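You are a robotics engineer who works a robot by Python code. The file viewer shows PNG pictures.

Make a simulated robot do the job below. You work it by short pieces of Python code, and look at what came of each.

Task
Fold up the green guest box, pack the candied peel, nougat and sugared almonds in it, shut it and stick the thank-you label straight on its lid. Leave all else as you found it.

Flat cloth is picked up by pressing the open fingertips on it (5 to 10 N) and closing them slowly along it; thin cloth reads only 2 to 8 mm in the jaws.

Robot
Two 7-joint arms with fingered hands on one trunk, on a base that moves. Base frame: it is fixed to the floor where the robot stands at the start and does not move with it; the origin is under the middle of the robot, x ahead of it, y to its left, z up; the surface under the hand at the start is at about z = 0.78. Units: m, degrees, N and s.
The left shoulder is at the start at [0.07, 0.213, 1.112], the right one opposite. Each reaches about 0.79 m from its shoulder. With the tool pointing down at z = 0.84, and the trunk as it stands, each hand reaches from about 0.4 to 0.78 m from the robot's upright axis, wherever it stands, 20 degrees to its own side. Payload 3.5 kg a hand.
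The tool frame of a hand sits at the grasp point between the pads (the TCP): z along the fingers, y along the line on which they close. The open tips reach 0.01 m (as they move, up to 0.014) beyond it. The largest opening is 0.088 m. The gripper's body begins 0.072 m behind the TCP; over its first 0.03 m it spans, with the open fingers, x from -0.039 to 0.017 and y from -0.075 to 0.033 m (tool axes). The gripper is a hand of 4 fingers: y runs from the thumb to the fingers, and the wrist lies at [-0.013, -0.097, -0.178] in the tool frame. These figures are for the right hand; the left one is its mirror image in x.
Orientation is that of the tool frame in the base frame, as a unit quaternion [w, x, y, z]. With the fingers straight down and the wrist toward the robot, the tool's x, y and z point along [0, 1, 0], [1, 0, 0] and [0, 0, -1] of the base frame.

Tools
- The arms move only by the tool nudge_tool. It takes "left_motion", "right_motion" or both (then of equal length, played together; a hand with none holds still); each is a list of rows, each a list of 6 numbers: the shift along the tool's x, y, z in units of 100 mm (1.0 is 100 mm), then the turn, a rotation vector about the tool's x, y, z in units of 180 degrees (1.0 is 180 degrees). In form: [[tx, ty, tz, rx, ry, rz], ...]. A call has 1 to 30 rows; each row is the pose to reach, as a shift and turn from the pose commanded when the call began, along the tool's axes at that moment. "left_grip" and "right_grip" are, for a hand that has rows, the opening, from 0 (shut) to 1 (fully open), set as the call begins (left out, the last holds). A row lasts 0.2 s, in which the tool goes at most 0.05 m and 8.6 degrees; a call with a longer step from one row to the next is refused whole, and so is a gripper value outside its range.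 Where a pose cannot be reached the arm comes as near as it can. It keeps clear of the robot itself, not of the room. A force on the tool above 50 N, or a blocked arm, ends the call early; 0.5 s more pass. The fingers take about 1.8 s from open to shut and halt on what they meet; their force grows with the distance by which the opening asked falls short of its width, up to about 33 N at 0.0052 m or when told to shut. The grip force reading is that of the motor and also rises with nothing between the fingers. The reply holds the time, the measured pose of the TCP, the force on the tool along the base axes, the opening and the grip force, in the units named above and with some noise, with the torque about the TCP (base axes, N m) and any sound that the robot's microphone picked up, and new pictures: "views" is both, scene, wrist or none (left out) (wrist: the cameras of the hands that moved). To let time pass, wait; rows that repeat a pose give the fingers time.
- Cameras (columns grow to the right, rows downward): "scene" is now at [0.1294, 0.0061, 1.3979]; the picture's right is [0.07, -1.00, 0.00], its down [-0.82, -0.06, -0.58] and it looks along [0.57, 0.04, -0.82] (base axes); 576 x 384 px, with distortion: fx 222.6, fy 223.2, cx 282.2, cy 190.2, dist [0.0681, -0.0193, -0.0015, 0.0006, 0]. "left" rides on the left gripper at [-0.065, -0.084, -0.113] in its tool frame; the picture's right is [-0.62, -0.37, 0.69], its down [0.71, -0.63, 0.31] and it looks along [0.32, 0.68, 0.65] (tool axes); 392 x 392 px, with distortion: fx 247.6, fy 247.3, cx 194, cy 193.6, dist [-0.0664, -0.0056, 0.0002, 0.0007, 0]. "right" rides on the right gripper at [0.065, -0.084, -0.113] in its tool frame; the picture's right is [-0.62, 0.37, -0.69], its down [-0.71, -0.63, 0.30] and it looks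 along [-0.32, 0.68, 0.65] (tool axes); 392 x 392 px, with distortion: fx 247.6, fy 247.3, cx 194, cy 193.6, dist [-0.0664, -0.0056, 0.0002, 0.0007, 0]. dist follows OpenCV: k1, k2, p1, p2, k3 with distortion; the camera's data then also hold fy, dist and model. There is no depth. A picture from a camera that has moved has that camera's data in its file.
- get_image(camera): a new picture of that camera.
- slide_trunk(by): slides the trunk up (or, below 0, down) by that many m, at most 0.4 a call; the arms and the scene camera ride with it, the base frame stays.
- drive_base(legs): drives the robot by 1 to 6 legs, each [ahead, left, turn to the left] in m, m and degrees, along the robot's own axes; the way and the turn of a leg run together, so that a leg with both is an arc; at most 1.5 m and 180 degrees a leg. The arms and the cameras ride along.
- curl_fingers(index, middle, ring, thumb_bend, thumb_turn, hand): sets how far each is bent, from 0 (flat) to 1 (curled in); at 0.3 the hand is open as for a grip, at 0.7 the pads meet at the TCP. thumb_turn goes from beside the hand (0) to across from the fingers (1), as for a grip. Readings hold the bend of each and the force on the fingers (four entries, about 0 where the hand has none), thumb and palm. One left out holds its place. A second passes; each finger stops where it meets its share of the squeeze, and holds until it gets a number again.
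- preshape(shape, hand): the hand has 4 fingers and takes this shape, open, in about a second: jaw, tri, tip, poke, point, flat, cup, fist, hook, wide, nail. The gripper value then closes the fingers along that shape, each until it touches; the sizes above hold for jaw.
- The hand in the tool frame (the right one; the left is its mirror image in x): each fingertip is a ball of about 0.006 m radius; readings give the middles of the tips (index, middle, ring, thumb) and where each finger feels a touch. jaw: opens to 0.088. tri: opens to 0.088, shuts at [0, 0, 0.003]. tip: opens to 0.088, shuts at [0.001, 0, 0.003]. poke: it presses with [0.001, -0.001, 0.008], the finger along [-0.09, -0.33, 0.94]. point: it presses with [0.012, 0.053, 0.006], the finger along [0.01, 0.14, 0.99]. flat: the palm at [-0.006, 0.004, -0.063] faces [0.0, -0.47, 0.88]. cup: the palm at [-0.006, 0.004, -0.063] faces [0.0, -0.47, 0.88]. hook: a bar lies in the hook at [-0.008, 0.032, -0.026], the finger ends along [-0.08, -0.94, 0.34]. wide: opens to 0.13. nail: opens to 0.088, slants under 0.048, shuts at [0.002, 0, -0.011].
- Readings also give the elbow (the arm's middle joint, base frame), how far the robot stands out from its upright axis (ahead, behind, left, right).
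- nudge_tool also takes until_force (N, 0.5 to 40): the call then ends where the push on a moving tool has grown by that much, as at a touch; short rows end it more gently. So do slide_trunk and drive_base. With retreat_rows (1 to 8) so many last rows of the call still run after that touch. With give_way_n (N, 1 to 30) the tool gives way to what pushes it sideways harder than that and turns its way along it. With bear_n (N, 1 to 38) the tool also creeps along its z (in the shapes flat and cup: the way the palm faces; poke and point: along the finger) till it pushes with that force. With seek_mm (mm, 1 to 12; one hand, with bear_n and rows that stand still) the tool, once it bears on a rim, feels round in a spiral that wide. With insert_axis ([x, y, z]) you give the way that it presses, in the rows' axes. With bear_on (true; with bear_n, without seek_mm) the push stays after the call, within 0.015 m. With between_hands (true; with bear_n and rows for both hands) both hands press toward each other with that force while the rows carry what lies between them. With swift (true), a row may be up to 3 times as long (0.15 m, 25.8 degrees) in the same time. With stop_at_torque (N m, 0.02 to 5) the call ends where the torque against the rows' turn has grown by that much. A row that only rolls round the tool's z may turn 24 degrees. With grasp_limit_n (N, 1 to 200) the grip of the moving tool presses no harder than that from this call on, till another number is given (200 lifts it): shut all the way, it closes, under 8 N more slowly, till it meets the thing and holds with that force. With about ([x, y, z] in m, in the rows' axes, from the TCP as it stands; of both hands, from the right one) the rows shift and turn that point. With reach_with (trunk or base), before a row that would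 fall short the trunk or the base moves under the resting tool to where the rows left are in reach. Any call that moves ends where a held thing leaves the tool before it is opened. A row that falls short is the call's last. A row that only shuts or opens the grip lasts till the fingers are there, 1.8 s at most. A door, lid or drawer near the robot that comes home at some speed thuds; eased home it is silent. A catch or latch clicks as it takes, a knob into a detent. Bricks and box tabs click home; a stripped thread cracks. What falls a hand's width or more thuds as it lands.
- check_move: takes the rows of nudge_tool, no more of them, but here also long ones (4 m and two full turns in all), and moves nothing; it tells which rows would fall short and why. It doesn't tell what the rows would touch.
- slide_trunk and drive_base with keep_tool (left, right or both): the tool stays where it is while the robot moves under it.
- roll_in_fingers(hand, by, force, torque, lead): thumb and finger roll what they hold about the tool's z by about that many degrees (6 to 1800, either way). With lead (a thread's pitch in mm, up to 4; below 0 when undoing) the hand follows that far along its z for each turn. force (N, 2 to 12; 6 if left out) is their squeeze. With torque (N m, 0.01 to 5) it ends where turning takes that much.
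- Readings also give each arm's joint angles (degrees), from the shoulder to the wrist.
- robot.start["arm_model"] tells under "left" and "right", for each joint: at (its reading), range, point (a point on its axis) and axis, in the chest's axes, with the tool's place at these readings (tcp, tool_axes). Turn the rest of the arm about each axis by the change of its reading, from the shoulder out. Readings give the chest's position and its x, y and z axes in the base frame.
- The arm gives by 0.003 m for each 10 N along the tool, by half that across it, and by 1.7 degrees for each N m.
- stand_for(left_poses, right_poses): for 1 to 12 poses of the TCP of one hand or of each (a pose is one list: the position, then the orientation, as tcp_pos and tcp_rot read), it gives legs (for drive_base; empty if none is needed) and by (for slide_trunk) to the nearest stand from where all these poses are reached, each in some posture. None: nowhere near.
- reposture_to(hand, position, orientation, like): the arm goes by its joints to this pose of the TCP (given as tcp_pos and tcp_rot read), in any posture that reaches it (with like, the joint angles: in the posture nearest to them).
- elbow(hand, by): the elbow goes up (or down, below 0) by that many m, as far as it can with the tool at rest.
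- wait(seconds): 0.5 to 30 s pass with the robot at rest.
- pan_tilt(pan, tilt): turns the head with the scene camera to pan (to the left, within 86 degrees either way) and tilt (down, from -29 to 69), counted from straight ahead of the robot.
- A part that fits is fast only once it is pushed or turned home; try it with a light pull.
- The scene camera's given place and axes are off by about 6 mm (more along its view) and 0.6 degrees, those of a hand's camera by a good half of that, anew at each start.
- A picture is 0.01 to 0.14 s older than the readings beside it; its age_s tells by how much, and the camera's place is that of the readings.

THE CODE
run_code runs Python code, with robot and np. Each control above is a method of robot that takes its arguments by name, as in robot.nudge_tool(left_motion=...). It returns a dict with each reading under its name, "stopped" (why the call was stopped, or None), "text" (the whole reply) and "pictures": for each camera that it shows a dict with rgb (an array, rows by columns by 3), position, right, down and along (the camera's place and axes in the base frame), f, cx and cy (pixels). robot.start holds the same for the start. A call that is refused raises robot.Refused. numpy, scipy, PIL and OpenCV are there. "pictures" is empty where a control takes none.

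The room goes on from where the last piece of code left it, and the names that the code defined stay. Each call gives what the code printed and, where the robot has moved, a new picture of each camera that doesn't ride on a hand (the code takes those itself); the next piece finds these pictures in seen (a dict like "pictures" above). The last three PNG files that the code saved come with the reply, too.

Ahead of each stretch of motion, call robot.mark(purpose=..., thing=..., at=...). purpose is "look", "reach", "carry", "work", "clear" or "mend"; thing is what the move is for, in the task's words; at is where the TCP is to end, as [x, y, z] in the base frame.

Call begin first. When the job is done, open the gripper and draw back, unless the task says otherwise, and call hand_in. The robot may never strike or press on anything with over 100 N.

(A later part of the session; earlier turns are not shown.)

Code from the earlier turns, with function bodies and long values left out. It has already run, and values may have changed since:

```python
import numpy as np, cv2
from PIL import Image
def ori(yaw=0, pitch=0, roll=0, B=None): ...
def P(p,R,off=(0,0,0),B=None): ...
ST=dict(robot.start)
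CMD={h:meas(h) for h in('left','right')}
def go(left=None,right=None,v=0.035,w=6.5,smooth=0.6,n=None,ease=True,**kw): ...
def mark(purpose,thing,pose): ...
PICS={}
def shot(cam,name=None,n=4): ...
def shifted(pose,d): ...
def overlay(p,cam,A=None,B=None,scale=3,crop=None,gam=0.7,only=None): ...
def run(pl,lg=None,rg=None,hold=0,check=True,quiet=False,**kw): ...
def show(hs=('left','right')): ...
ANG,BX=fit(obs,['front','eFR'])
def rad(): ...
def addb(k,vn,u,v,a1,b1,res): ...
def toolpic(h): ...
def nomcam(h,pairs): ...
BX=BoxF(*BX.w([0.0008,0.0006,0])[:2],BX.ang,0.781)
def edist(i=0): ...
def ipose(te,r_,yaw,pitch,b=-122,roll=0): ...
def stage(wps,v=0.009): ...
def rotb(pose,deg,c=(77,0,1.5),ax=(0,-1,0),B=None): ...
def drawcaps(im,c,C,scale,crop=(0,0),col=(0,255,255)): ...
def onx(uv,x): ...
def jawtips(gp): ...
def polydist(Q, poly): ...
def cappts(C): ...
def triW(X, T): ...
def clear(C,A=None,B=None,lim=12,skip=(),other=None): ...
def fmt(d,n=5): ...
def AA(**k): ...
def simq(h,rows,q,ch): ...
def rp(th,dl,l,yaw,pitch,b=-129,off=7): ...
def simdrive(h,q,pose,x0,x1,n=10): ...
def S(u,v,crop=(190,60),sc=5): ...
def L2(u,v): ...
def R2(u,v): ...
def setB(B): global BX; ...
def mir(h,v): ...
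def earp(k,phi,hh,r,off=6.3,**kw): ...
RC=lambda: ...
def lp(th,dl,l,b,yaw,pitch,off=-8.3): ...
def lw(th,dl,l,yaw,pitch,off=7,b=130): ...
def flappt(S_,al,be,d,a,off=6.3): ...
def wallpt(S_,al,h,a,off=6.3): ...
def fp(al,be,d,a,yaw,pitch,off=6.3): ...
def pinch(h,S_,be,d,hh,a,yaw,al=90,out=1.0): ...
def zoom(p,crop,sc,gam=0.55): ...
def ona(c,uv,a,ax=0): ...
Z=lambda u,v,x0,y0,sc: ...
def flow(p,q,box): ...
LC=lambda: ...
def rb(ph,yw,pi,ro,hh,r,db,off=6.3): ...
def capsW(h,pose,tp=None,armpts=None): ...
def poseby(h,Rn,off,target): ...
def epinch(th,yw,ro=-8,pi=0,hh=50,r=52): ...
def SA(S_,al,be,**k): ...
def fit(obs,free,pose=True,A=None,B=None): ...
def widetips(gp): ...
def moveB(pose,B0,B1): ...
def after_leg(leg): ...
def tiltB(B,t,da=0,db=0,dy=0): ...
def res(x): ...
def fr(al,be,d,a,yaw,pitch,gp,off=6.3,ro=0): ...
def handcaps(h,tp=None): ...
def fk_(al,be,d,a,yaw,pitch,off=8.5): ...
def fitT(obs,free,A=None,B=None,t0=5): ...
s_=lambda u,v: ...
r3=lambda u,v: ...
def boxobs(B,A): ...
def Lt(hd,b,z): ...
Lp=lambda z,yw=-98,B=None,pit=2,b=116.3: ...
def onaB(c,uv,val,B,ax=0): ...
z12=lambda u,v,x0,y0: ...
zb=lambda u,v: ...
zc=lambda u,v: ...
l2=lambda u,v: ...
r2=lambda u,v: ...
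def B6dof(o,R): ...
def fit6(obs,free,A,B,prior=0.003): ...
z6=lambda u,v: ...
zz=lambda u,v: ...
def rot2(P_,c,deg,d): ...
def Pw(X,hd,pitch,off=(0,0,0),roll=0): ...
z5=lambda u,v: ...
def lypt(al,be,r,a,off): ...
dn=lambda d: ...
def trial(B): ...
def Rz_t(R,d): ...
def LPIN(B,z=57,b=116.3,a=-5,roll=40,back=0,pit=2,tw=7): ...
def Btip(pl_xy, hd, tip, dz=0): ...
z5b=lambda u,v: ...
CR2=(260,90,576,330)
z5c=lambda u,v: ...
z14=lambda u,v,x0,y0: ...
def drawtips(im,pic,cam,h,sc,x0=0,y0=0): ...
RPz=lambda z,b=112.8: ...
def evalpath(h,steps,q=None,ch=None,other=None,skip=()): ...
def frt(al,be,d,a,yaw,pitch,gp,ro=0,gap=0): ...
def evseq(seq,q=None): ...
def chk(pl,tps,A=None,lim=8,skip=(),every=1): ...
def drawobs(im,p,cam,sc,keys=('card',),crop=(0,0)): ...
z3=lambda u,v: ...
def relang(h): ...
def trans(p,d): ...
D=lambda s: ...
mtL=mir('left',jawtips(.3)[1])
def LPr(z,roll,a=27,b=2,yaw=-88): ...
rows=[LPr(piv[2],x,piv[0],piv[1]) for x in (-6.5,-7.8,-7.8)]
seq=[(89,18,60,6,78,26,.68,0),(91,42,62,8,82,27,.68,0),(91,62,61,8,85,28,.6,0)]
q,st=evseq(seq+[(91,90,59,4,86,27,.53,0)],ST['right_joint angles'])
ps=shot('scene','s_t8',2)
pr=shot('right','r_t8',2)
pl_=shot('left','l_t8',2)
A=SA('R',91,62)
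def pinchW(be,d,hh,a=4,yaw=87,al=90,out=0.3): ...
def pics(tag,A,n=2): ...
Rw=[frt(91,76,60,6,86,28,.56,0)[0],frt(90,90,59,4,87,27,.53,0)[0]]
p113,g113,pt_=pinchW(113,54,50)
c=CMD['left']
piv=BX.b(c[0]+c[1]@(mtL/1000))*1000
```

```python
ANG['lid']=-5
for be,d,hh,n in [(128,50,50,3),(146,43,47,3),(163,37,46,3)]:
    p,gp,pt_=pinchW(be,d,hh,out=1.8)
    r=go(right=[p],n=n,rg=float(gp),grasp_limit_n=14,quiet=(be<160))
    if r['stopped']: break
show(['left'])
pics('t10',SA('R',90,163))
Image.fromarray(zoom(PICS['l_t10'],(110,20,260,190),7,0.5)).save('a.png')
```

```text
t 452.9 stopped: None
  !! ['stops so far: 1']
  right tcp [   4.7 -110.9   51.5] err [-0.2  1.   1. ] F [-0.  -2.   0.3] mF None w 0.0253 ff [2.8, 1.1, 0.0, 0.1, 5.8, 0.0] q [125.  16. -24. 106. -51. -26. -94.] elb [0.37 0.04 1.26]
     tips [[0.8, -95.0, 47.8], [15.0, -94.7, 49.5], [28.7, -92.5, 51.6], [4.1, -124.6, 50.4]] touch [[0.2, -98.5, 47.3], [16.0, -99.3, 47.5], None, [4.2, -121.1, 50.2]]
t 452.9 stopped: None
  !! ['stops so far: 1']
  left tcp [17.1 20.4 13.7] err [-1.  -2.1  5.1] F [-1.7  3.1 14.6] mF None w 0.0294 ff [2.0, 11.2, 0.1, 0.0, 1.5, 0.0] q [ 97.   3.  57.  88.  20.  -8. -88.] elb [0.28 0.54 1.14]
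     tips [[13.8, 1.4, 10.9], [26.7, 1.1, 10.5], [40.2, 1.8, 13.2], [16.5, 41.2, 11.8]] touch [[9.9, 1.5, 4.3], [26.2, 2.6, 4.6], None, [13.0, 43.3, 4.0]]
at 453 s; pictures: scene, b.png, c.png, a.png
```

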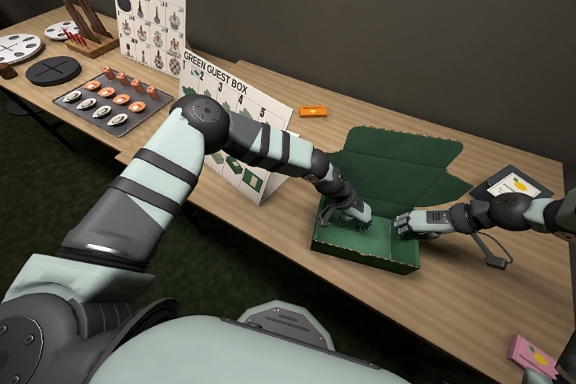

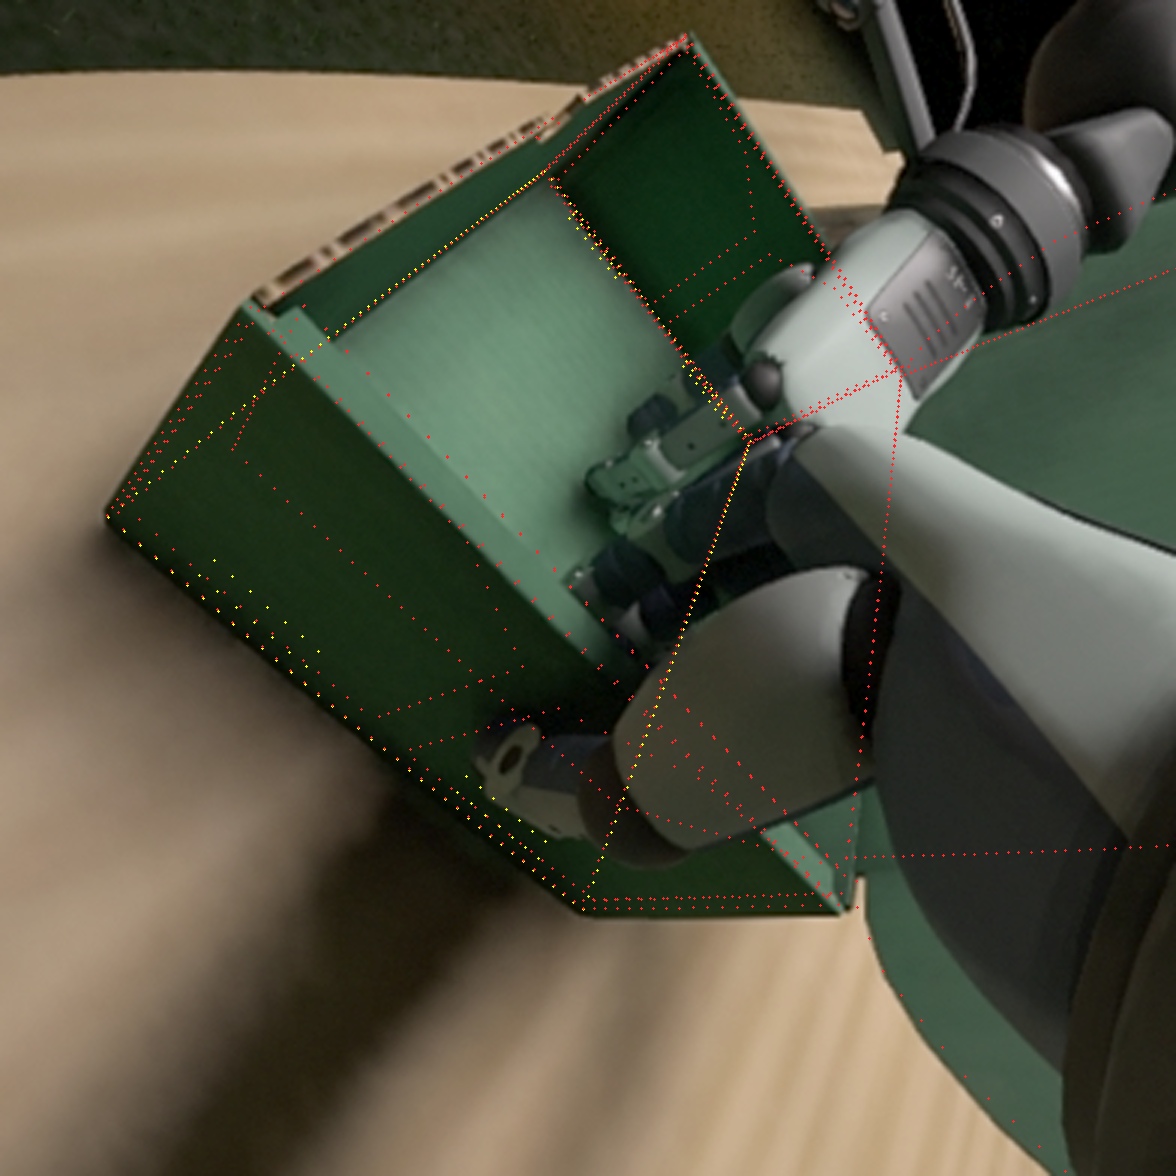

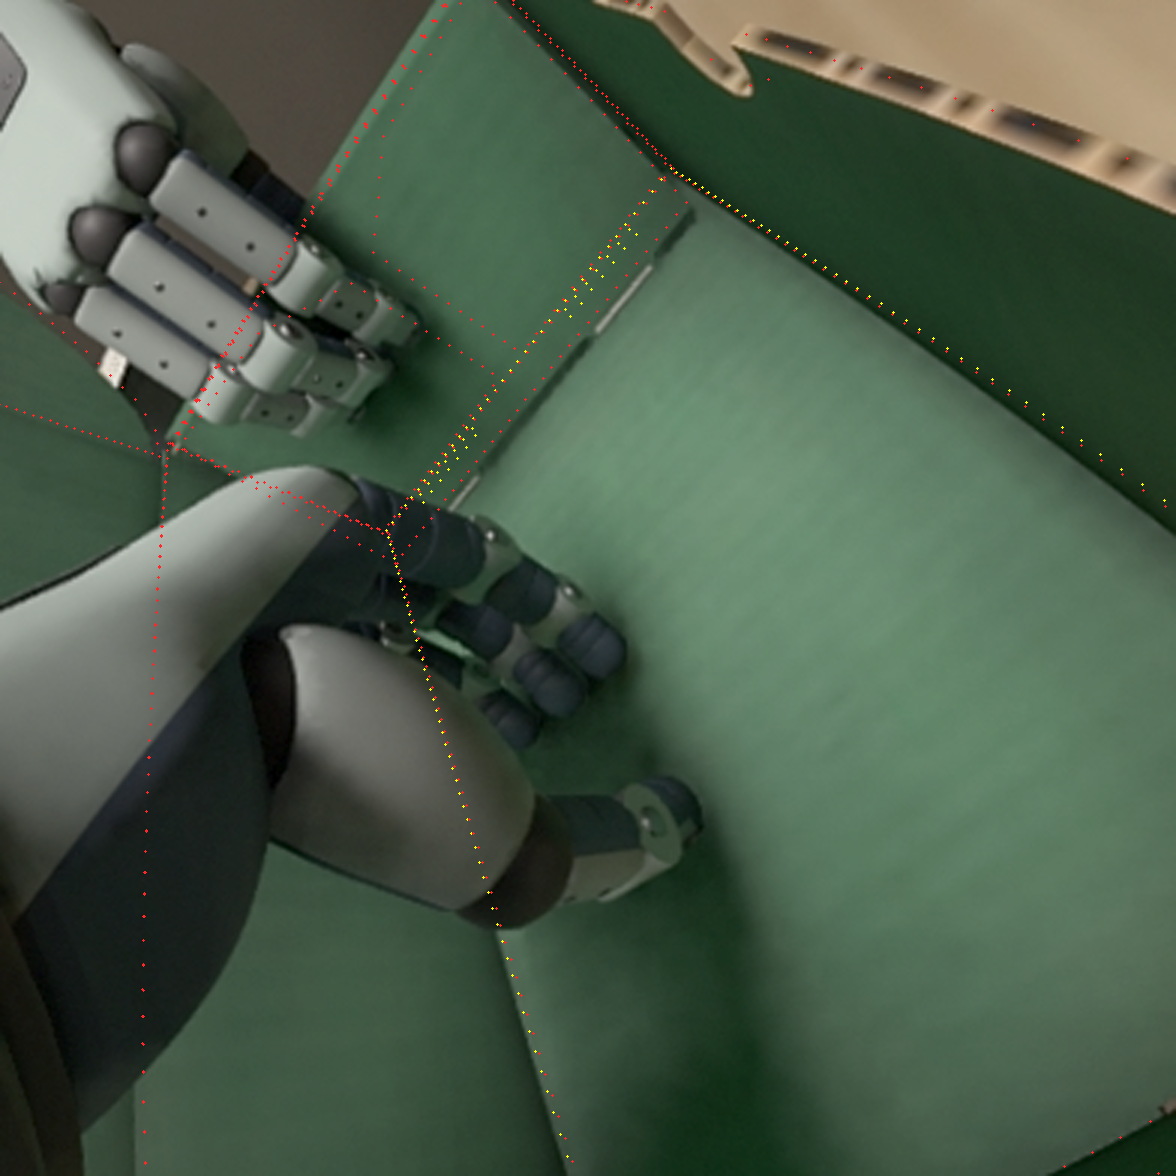

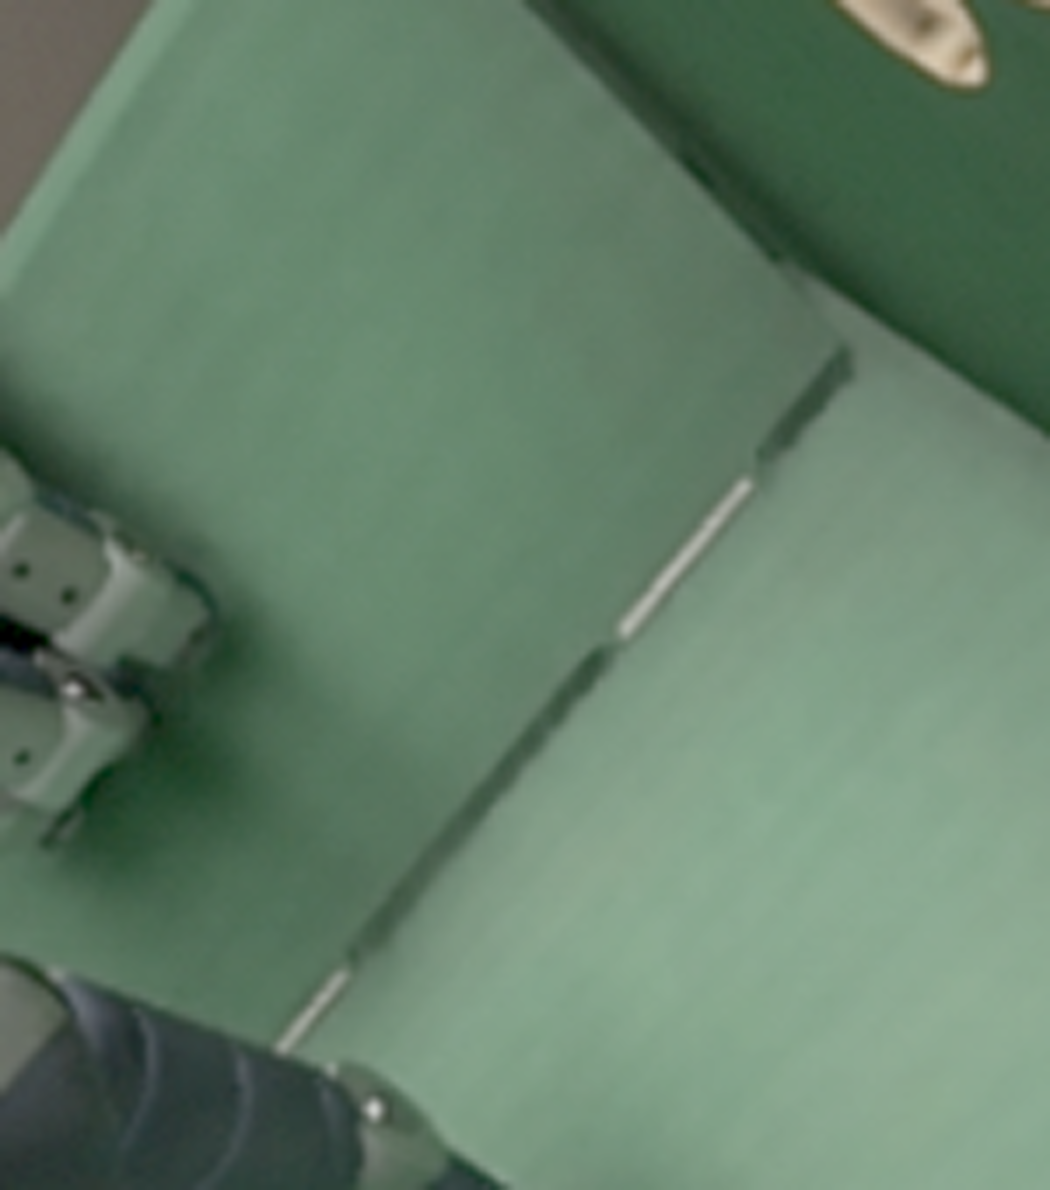

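```python
p,gp,pt_=pinchW(170,36,47,out=1.8)
r=go(right=[p],n=2,rg=float(gp),grasp_limit_n=14)
RG=P([4,-117.8,51],ori(88,0))
r=go(right=[RG],n=3,rg=0.0,grasp_limit_n=14,hold=3)
show(['left'])
pics('t11',SA('R',90,180))
Image.fromarray(zoom(PICS['l_t11'],(110,20,260,190),7,0.5)).save('a.png')
```

```text
t 454.0 stopped: None
  !! ['stops so far: 1']
  right tcp [   5.7 -112.    54.1] err [0.8 1.8 3.8] F [-1.4  1.4  1.8] mF None w 0.0184 ff [4.5, 3.6, 0.3, 0.0, 7.1, 0.1] q [126.  12. -25. 108. -48. -24. -93.] elb [0.37 0.06 1.27]
     tips [[1.4, -98.8, 50.0], [14.7, -97.5, 50.3], [29.8, -98.2, 54.1], [4.7, -126.5, 53.0]] touch [[1.2, -101.6, 49.0], [16.5, -101.3, 47.0], [29.3, -102.1, 51.1], [5.1, -122.3, 52.3]]
t 455.7 stopped: None
  !! ['stops so far: 1']
  right tcp [   5.6 -115.7   53.3] err [1.6 2.1 2.3] F [1.7 4.9 0.2] mF [1.48 4.97 0.2 ] w 0.0174 ff [8.0, 4.3, 1.6, 0.0, 9.4, 0.1] q [125.  16. -25. 105. -51. -27. -94.] elb [0.38 0.04 1.26]
     tips [[1.1, -102.3, 50.3], [14.3, -100.8, 50.6], [28.2, -101.8, 53.4], [5.0, -128.2, 51.9]] touch [[0.6, -105.0, 49.0], [14.7, -104.5, 49.5], [29.6, -104.9, 51.9], [4.9, -123.9, 52.9]]
t 455.7 stopped: None
  !! ['stops so far: 1']
  left tcp [16.1 20.4 13. ] err [-2.1 -2.1  4.4] F [-1.   0.4 15.8] mF [-1.49 -0.03 15.43] w 0.0271 ff [0.7, 10.8, 0.0, 0.0, 4.2, 0.0] q [ 97.   3.  57.  88.  20.  -8. -87.] elb [0.28 0.54 1.14]
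     tips [[12.1, 1.1, 10.3], [26.8, 1.2, 10.5], [39.2, 1.8, 12.5], [15.1, 40.3, 10.6]] touch [[9.8, 0.3, 2.9], [24.3, 3.0, 2.9], None, [11.6, 43.1, 2.6]]
at 456 s; pictures: scene, b.png, c.png, a.png
```

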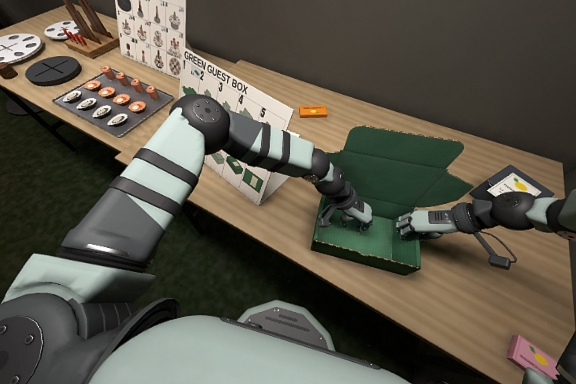

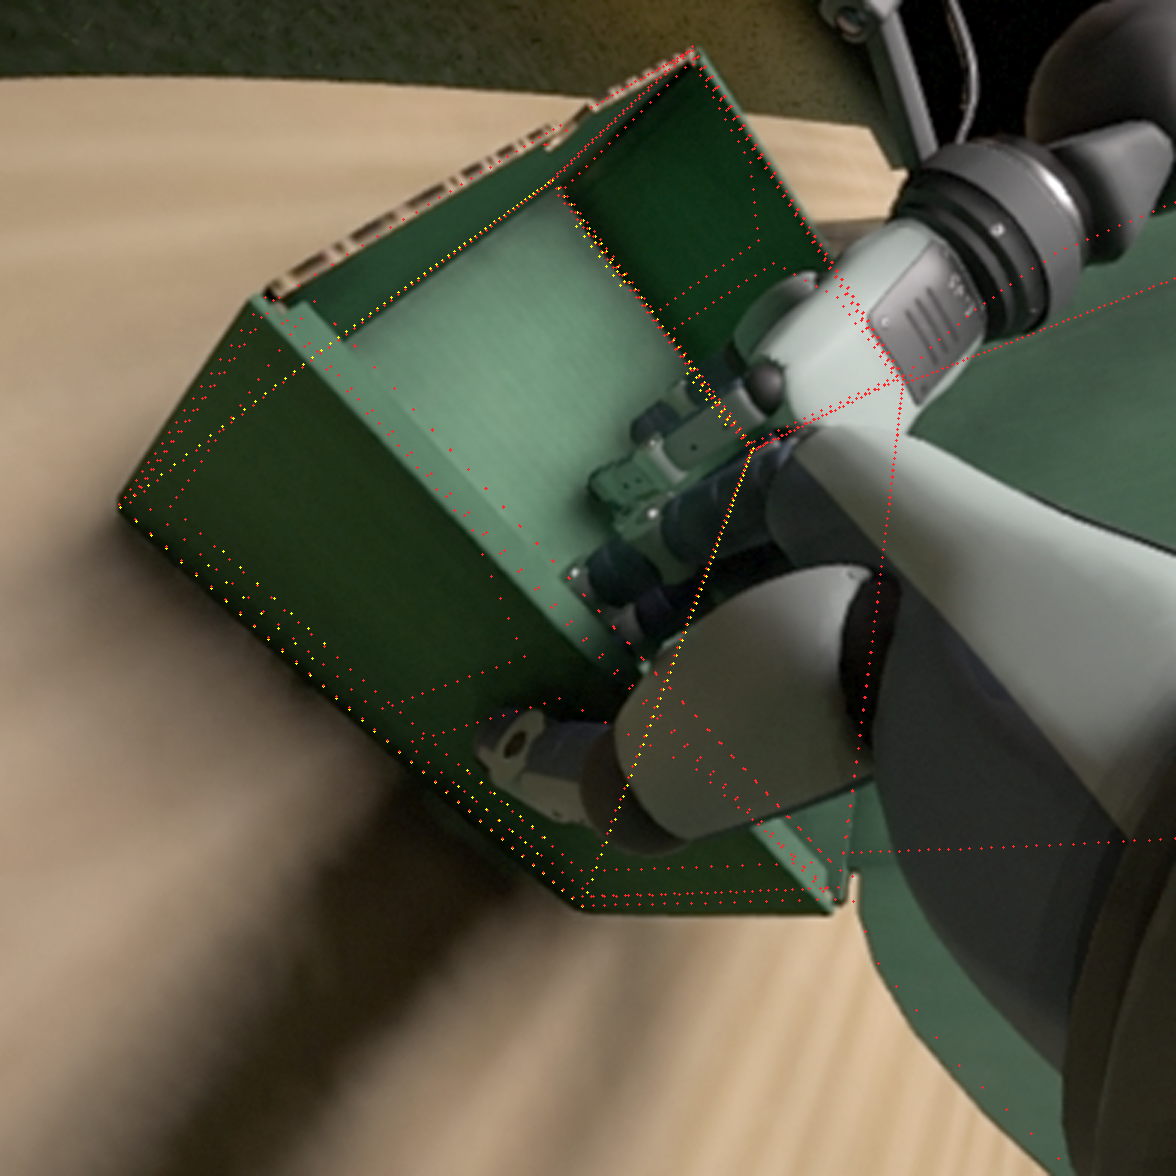

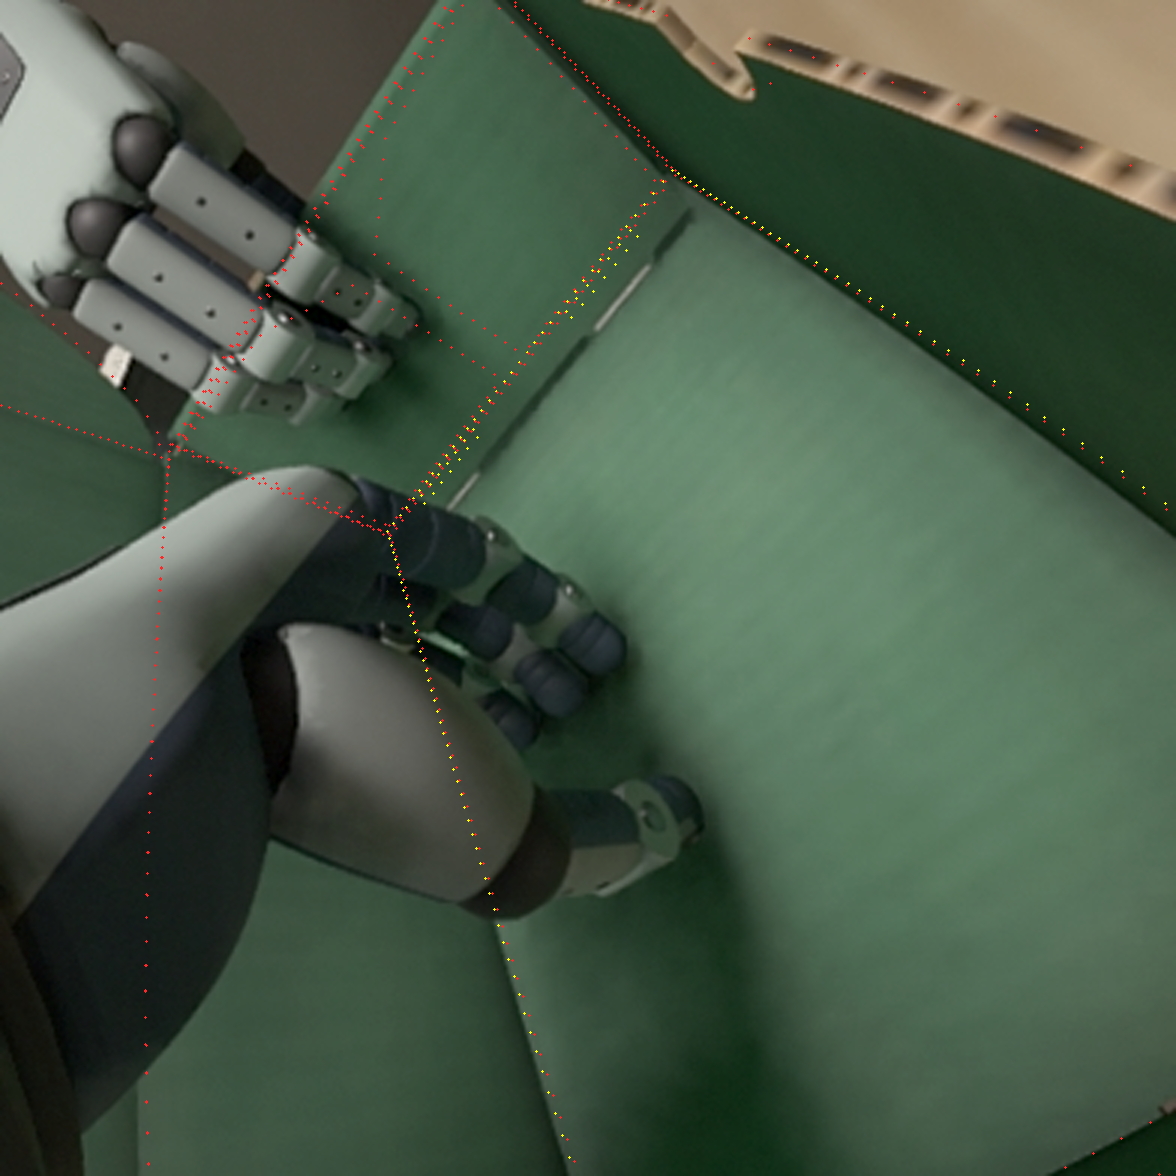

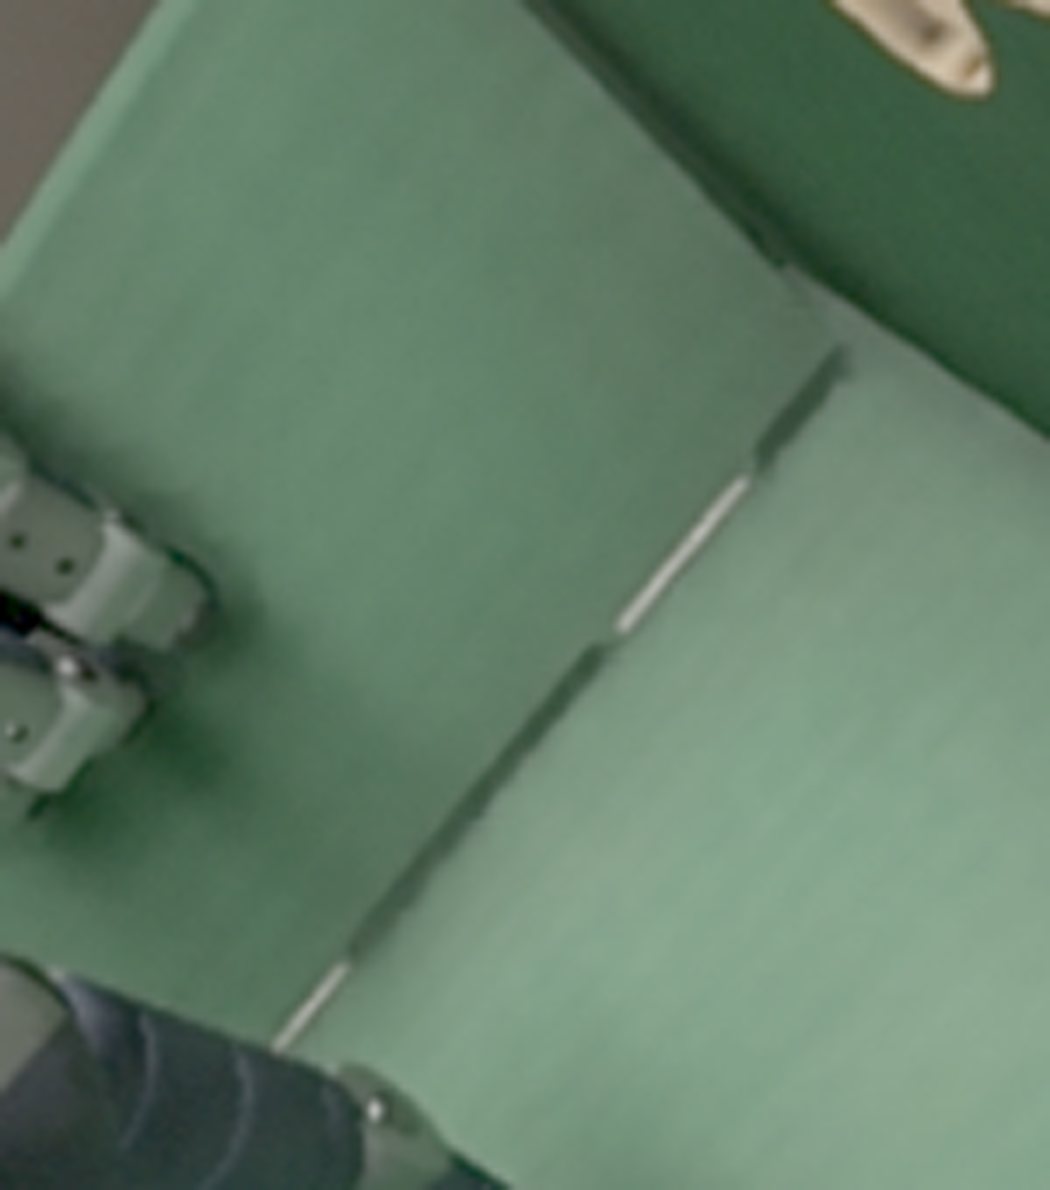

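```python
th=BX.b(CMD['right'][0]+CMD['right'][1]@np.array(ST['right_fingertips'][3]))*1000; print(th)
rows=[shifted(rotb(CMD['right'],d,th,(1,0,0)),[0,0.15*d,0.08*d]) for d in (2.5,5,7.5,10)]
print([ (BX.b(p[0]+p[1]@np.array(ST['right_fingertips'][0]))*1000).round(1) for p in rows])
mark('work','right inner flap of the guest box',rows[-1])
r=run({'right':rows},hold=3)
show(['left'])
pics('t12',SA('R',90,180))
Image.fromarray(zoom(PICS['l_t12'],(110,20,260,190),7,0.5)).save('a.png')
```

```text
[   3.36387813 -130.28540544   49.6       ]
[array([  -0.4, -103.9,   49.3]), array([  -0.4, -103.5,   50.7]), array([  -0.4, -103.2,   52. ]), array([  -0.4, -103. ,   53.3])]
t 457.5 stopped: None
  !! ['stops so far: 1']
  right tcp [   4.3 -115.6   54.4] err [0.3 1.2 0.5] F [ 1.1  1.4 -0.3] mF [1.99 1.29 0.08] w 0.0164 ff [5.8, 3.1, 1.1, 0.0, 10.3, 0.0] q [122.  25. -23. 100. -57. -32. -94.] elb [ 0.38 -0.01  1.24]
     tips [[-0.4, -102.2, 53.9], [13.4, -101.3, 53.5], [27.0, -102.0, 56.8], [4.9, -126.9, 50.3]] touch [[1.0, -104.8, 52.1], [13.7, -105.5, 52.0], [27.4, -106.2, 56.0], [4.0, -123.7, 51.2]]
t 457.5 stopped: None
  !! ['stops so far: 1']
  left tcp [17.3 20.2 12.4] err [-0.9 -2.4  3.8] F [-1.5  0.6 14.9] mF [-1.66  1.04 15.94] w 0.0272 ff [3.9, 10.6, 0.1, 0.1, 0.5, 0.1] q [ 97.   3.  57.  88.  20.  -8. -87.] elb [0.28 0.54 1.14]
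     tips [[13.2, 0.9, 9.7], [27.6, 1.7, 8.5], [40.4, 1.6, 11.9], [17.4, 38.8, 10.2]] touch [[9.3, 0.9, 2.9], [26.0, 4.0, 2.6], None, [14.2, 42.0, 2.1]]
at 458 s; pictures: scene, b.png, c.png, a.png
```

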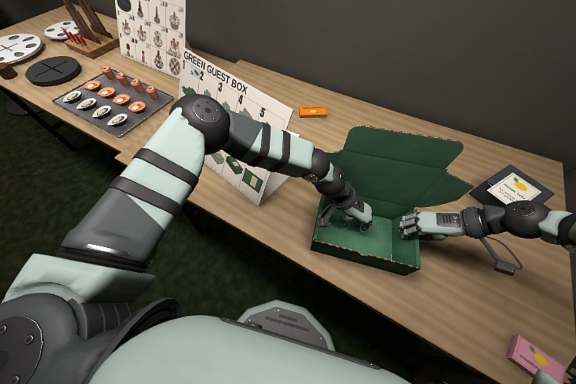

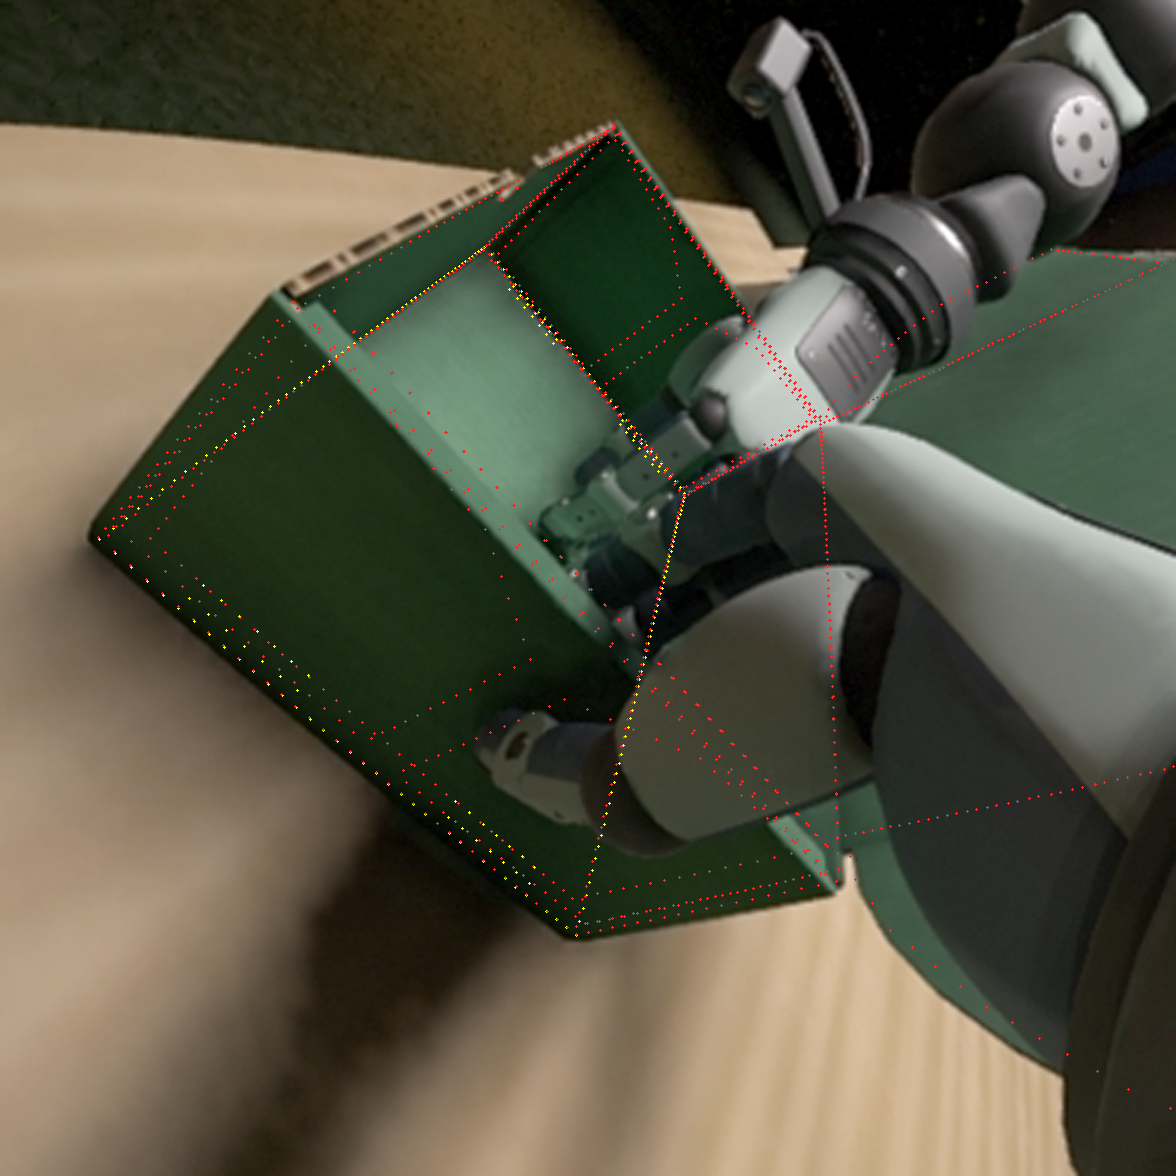

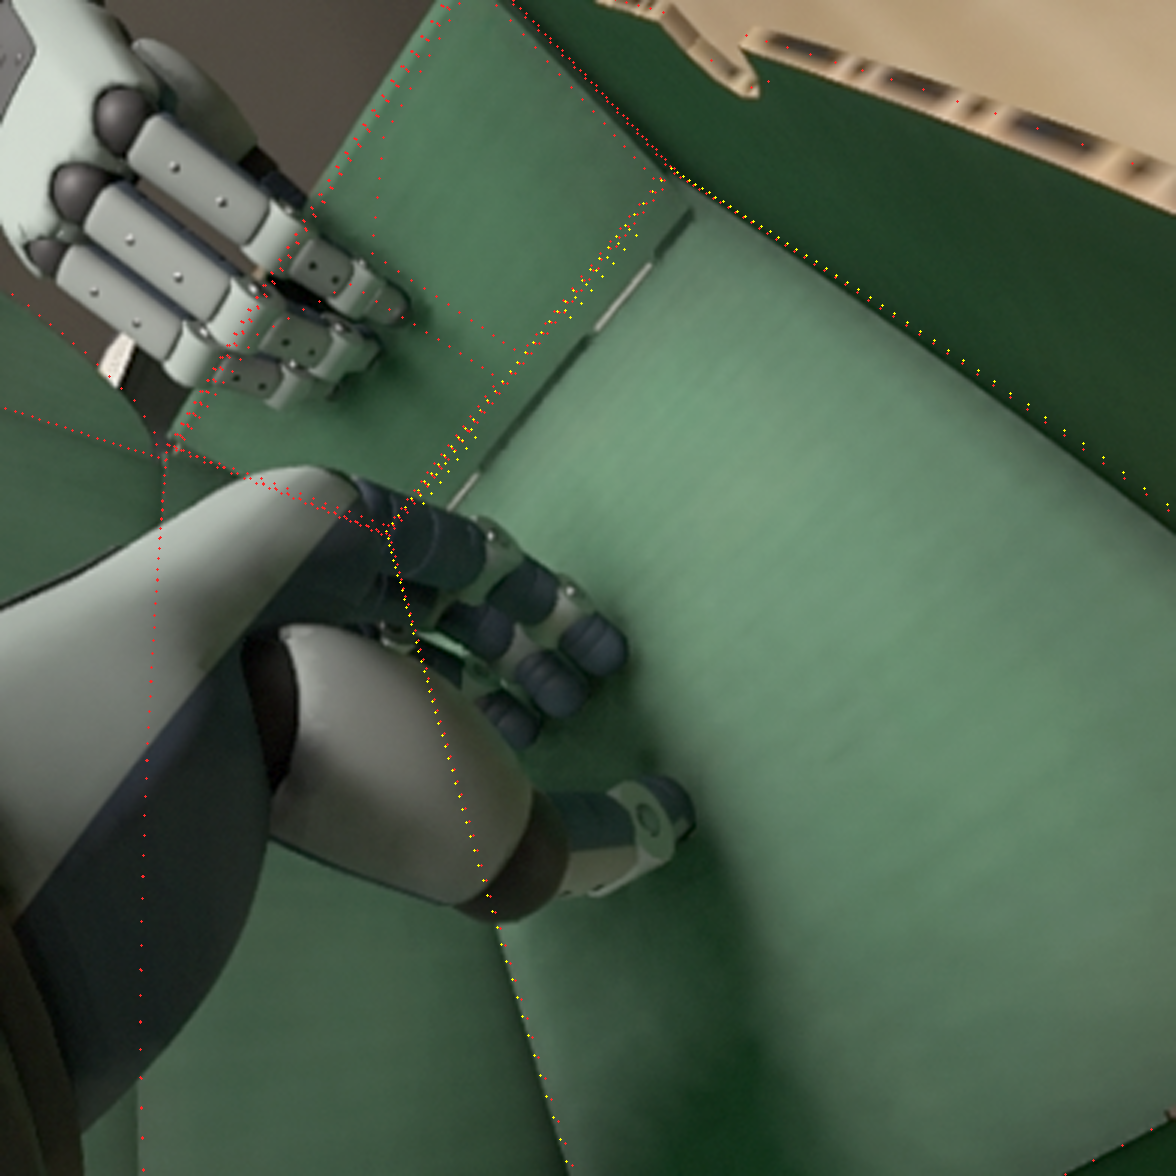

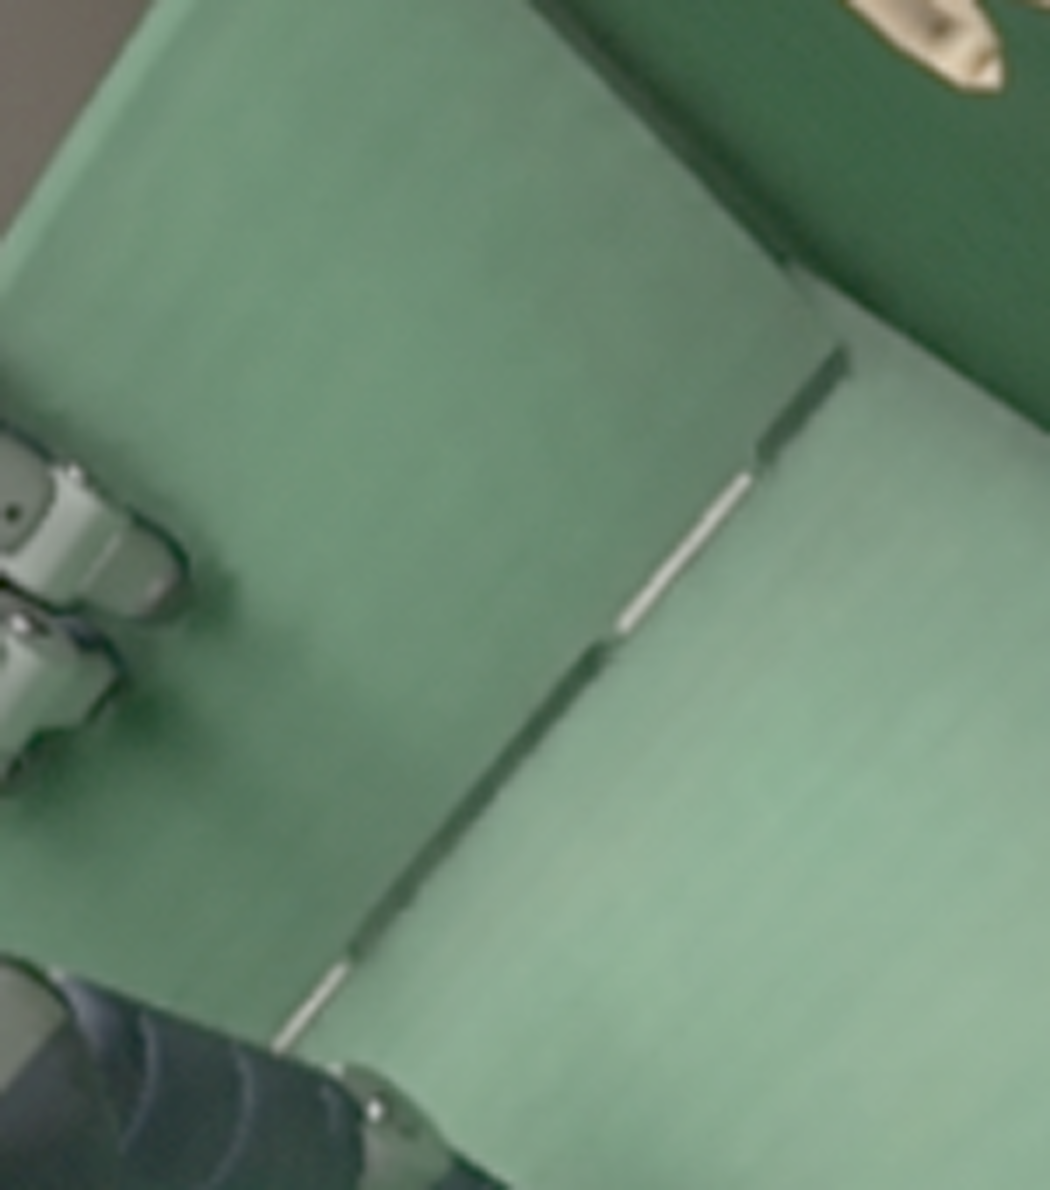

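```python
r=run({'right':[CMD['right']]*5},rg=0.0,grasp_limit_n=28)
show(['left'])
pics('t13',SA('R',90,180))
Image.fromarray(zoom(PICS['l_t13'],(110,20,260,190),7,0.5)).save('a.png')
```

```text
t 459.7 stopped: None
  !! ['stops so far: 1']
  right tcp [   4.  -115.5   54.9] err [-0.   1.2  1. ] F [ 0.4  1.1 -0.3] mF [1.25 0.63 0.05] w 0.0119 ff [13.6, 7.6, 2.7, 0.1, 24.8, 0.0] q [122.  25. -23. 100. -57. -33. -94.] elb [ 0.38 -0.01  1.24]
     tips [[-1.1, -103.4, 53.7], [13.4, -102.3, 53.8], [26.2, -102.4, 57.0], [4.6, -125.7, 50.8]] touch [[0.5, -106.5, 54.0], [12.9, -104.9, 52.5], [26.9, -106.0, 56.2], [4.4, -123.0, 51.6]]
t 459.7 stopped: None
  !! ['stops so far: 1']
  left tcp [17.3 20.6 12.9] err [-0.9 -2.   4.3] F [-1.   0.3 15.8] mF [-1.    0.53 15.71] w 0.0268 ff [0.4, 7.9, 0.0, 0.1, 8.2, 0.0] q [ 97.   3.  57.  88.  21.  -9. -87.] elb [0.28 0.54 1.14]
     tips [[13.3, -1.0, 9.6], [27.6, 2.1, 8.9], [40.4, 2.0, 12.2], [16.1, 40.4, 10.2]] touch [None, [26.6, 2.9, 2.7], None, [12.2, 43.6, 3.4]]
at 460 s; pictures: scene, b.png, c.png, a.png
```

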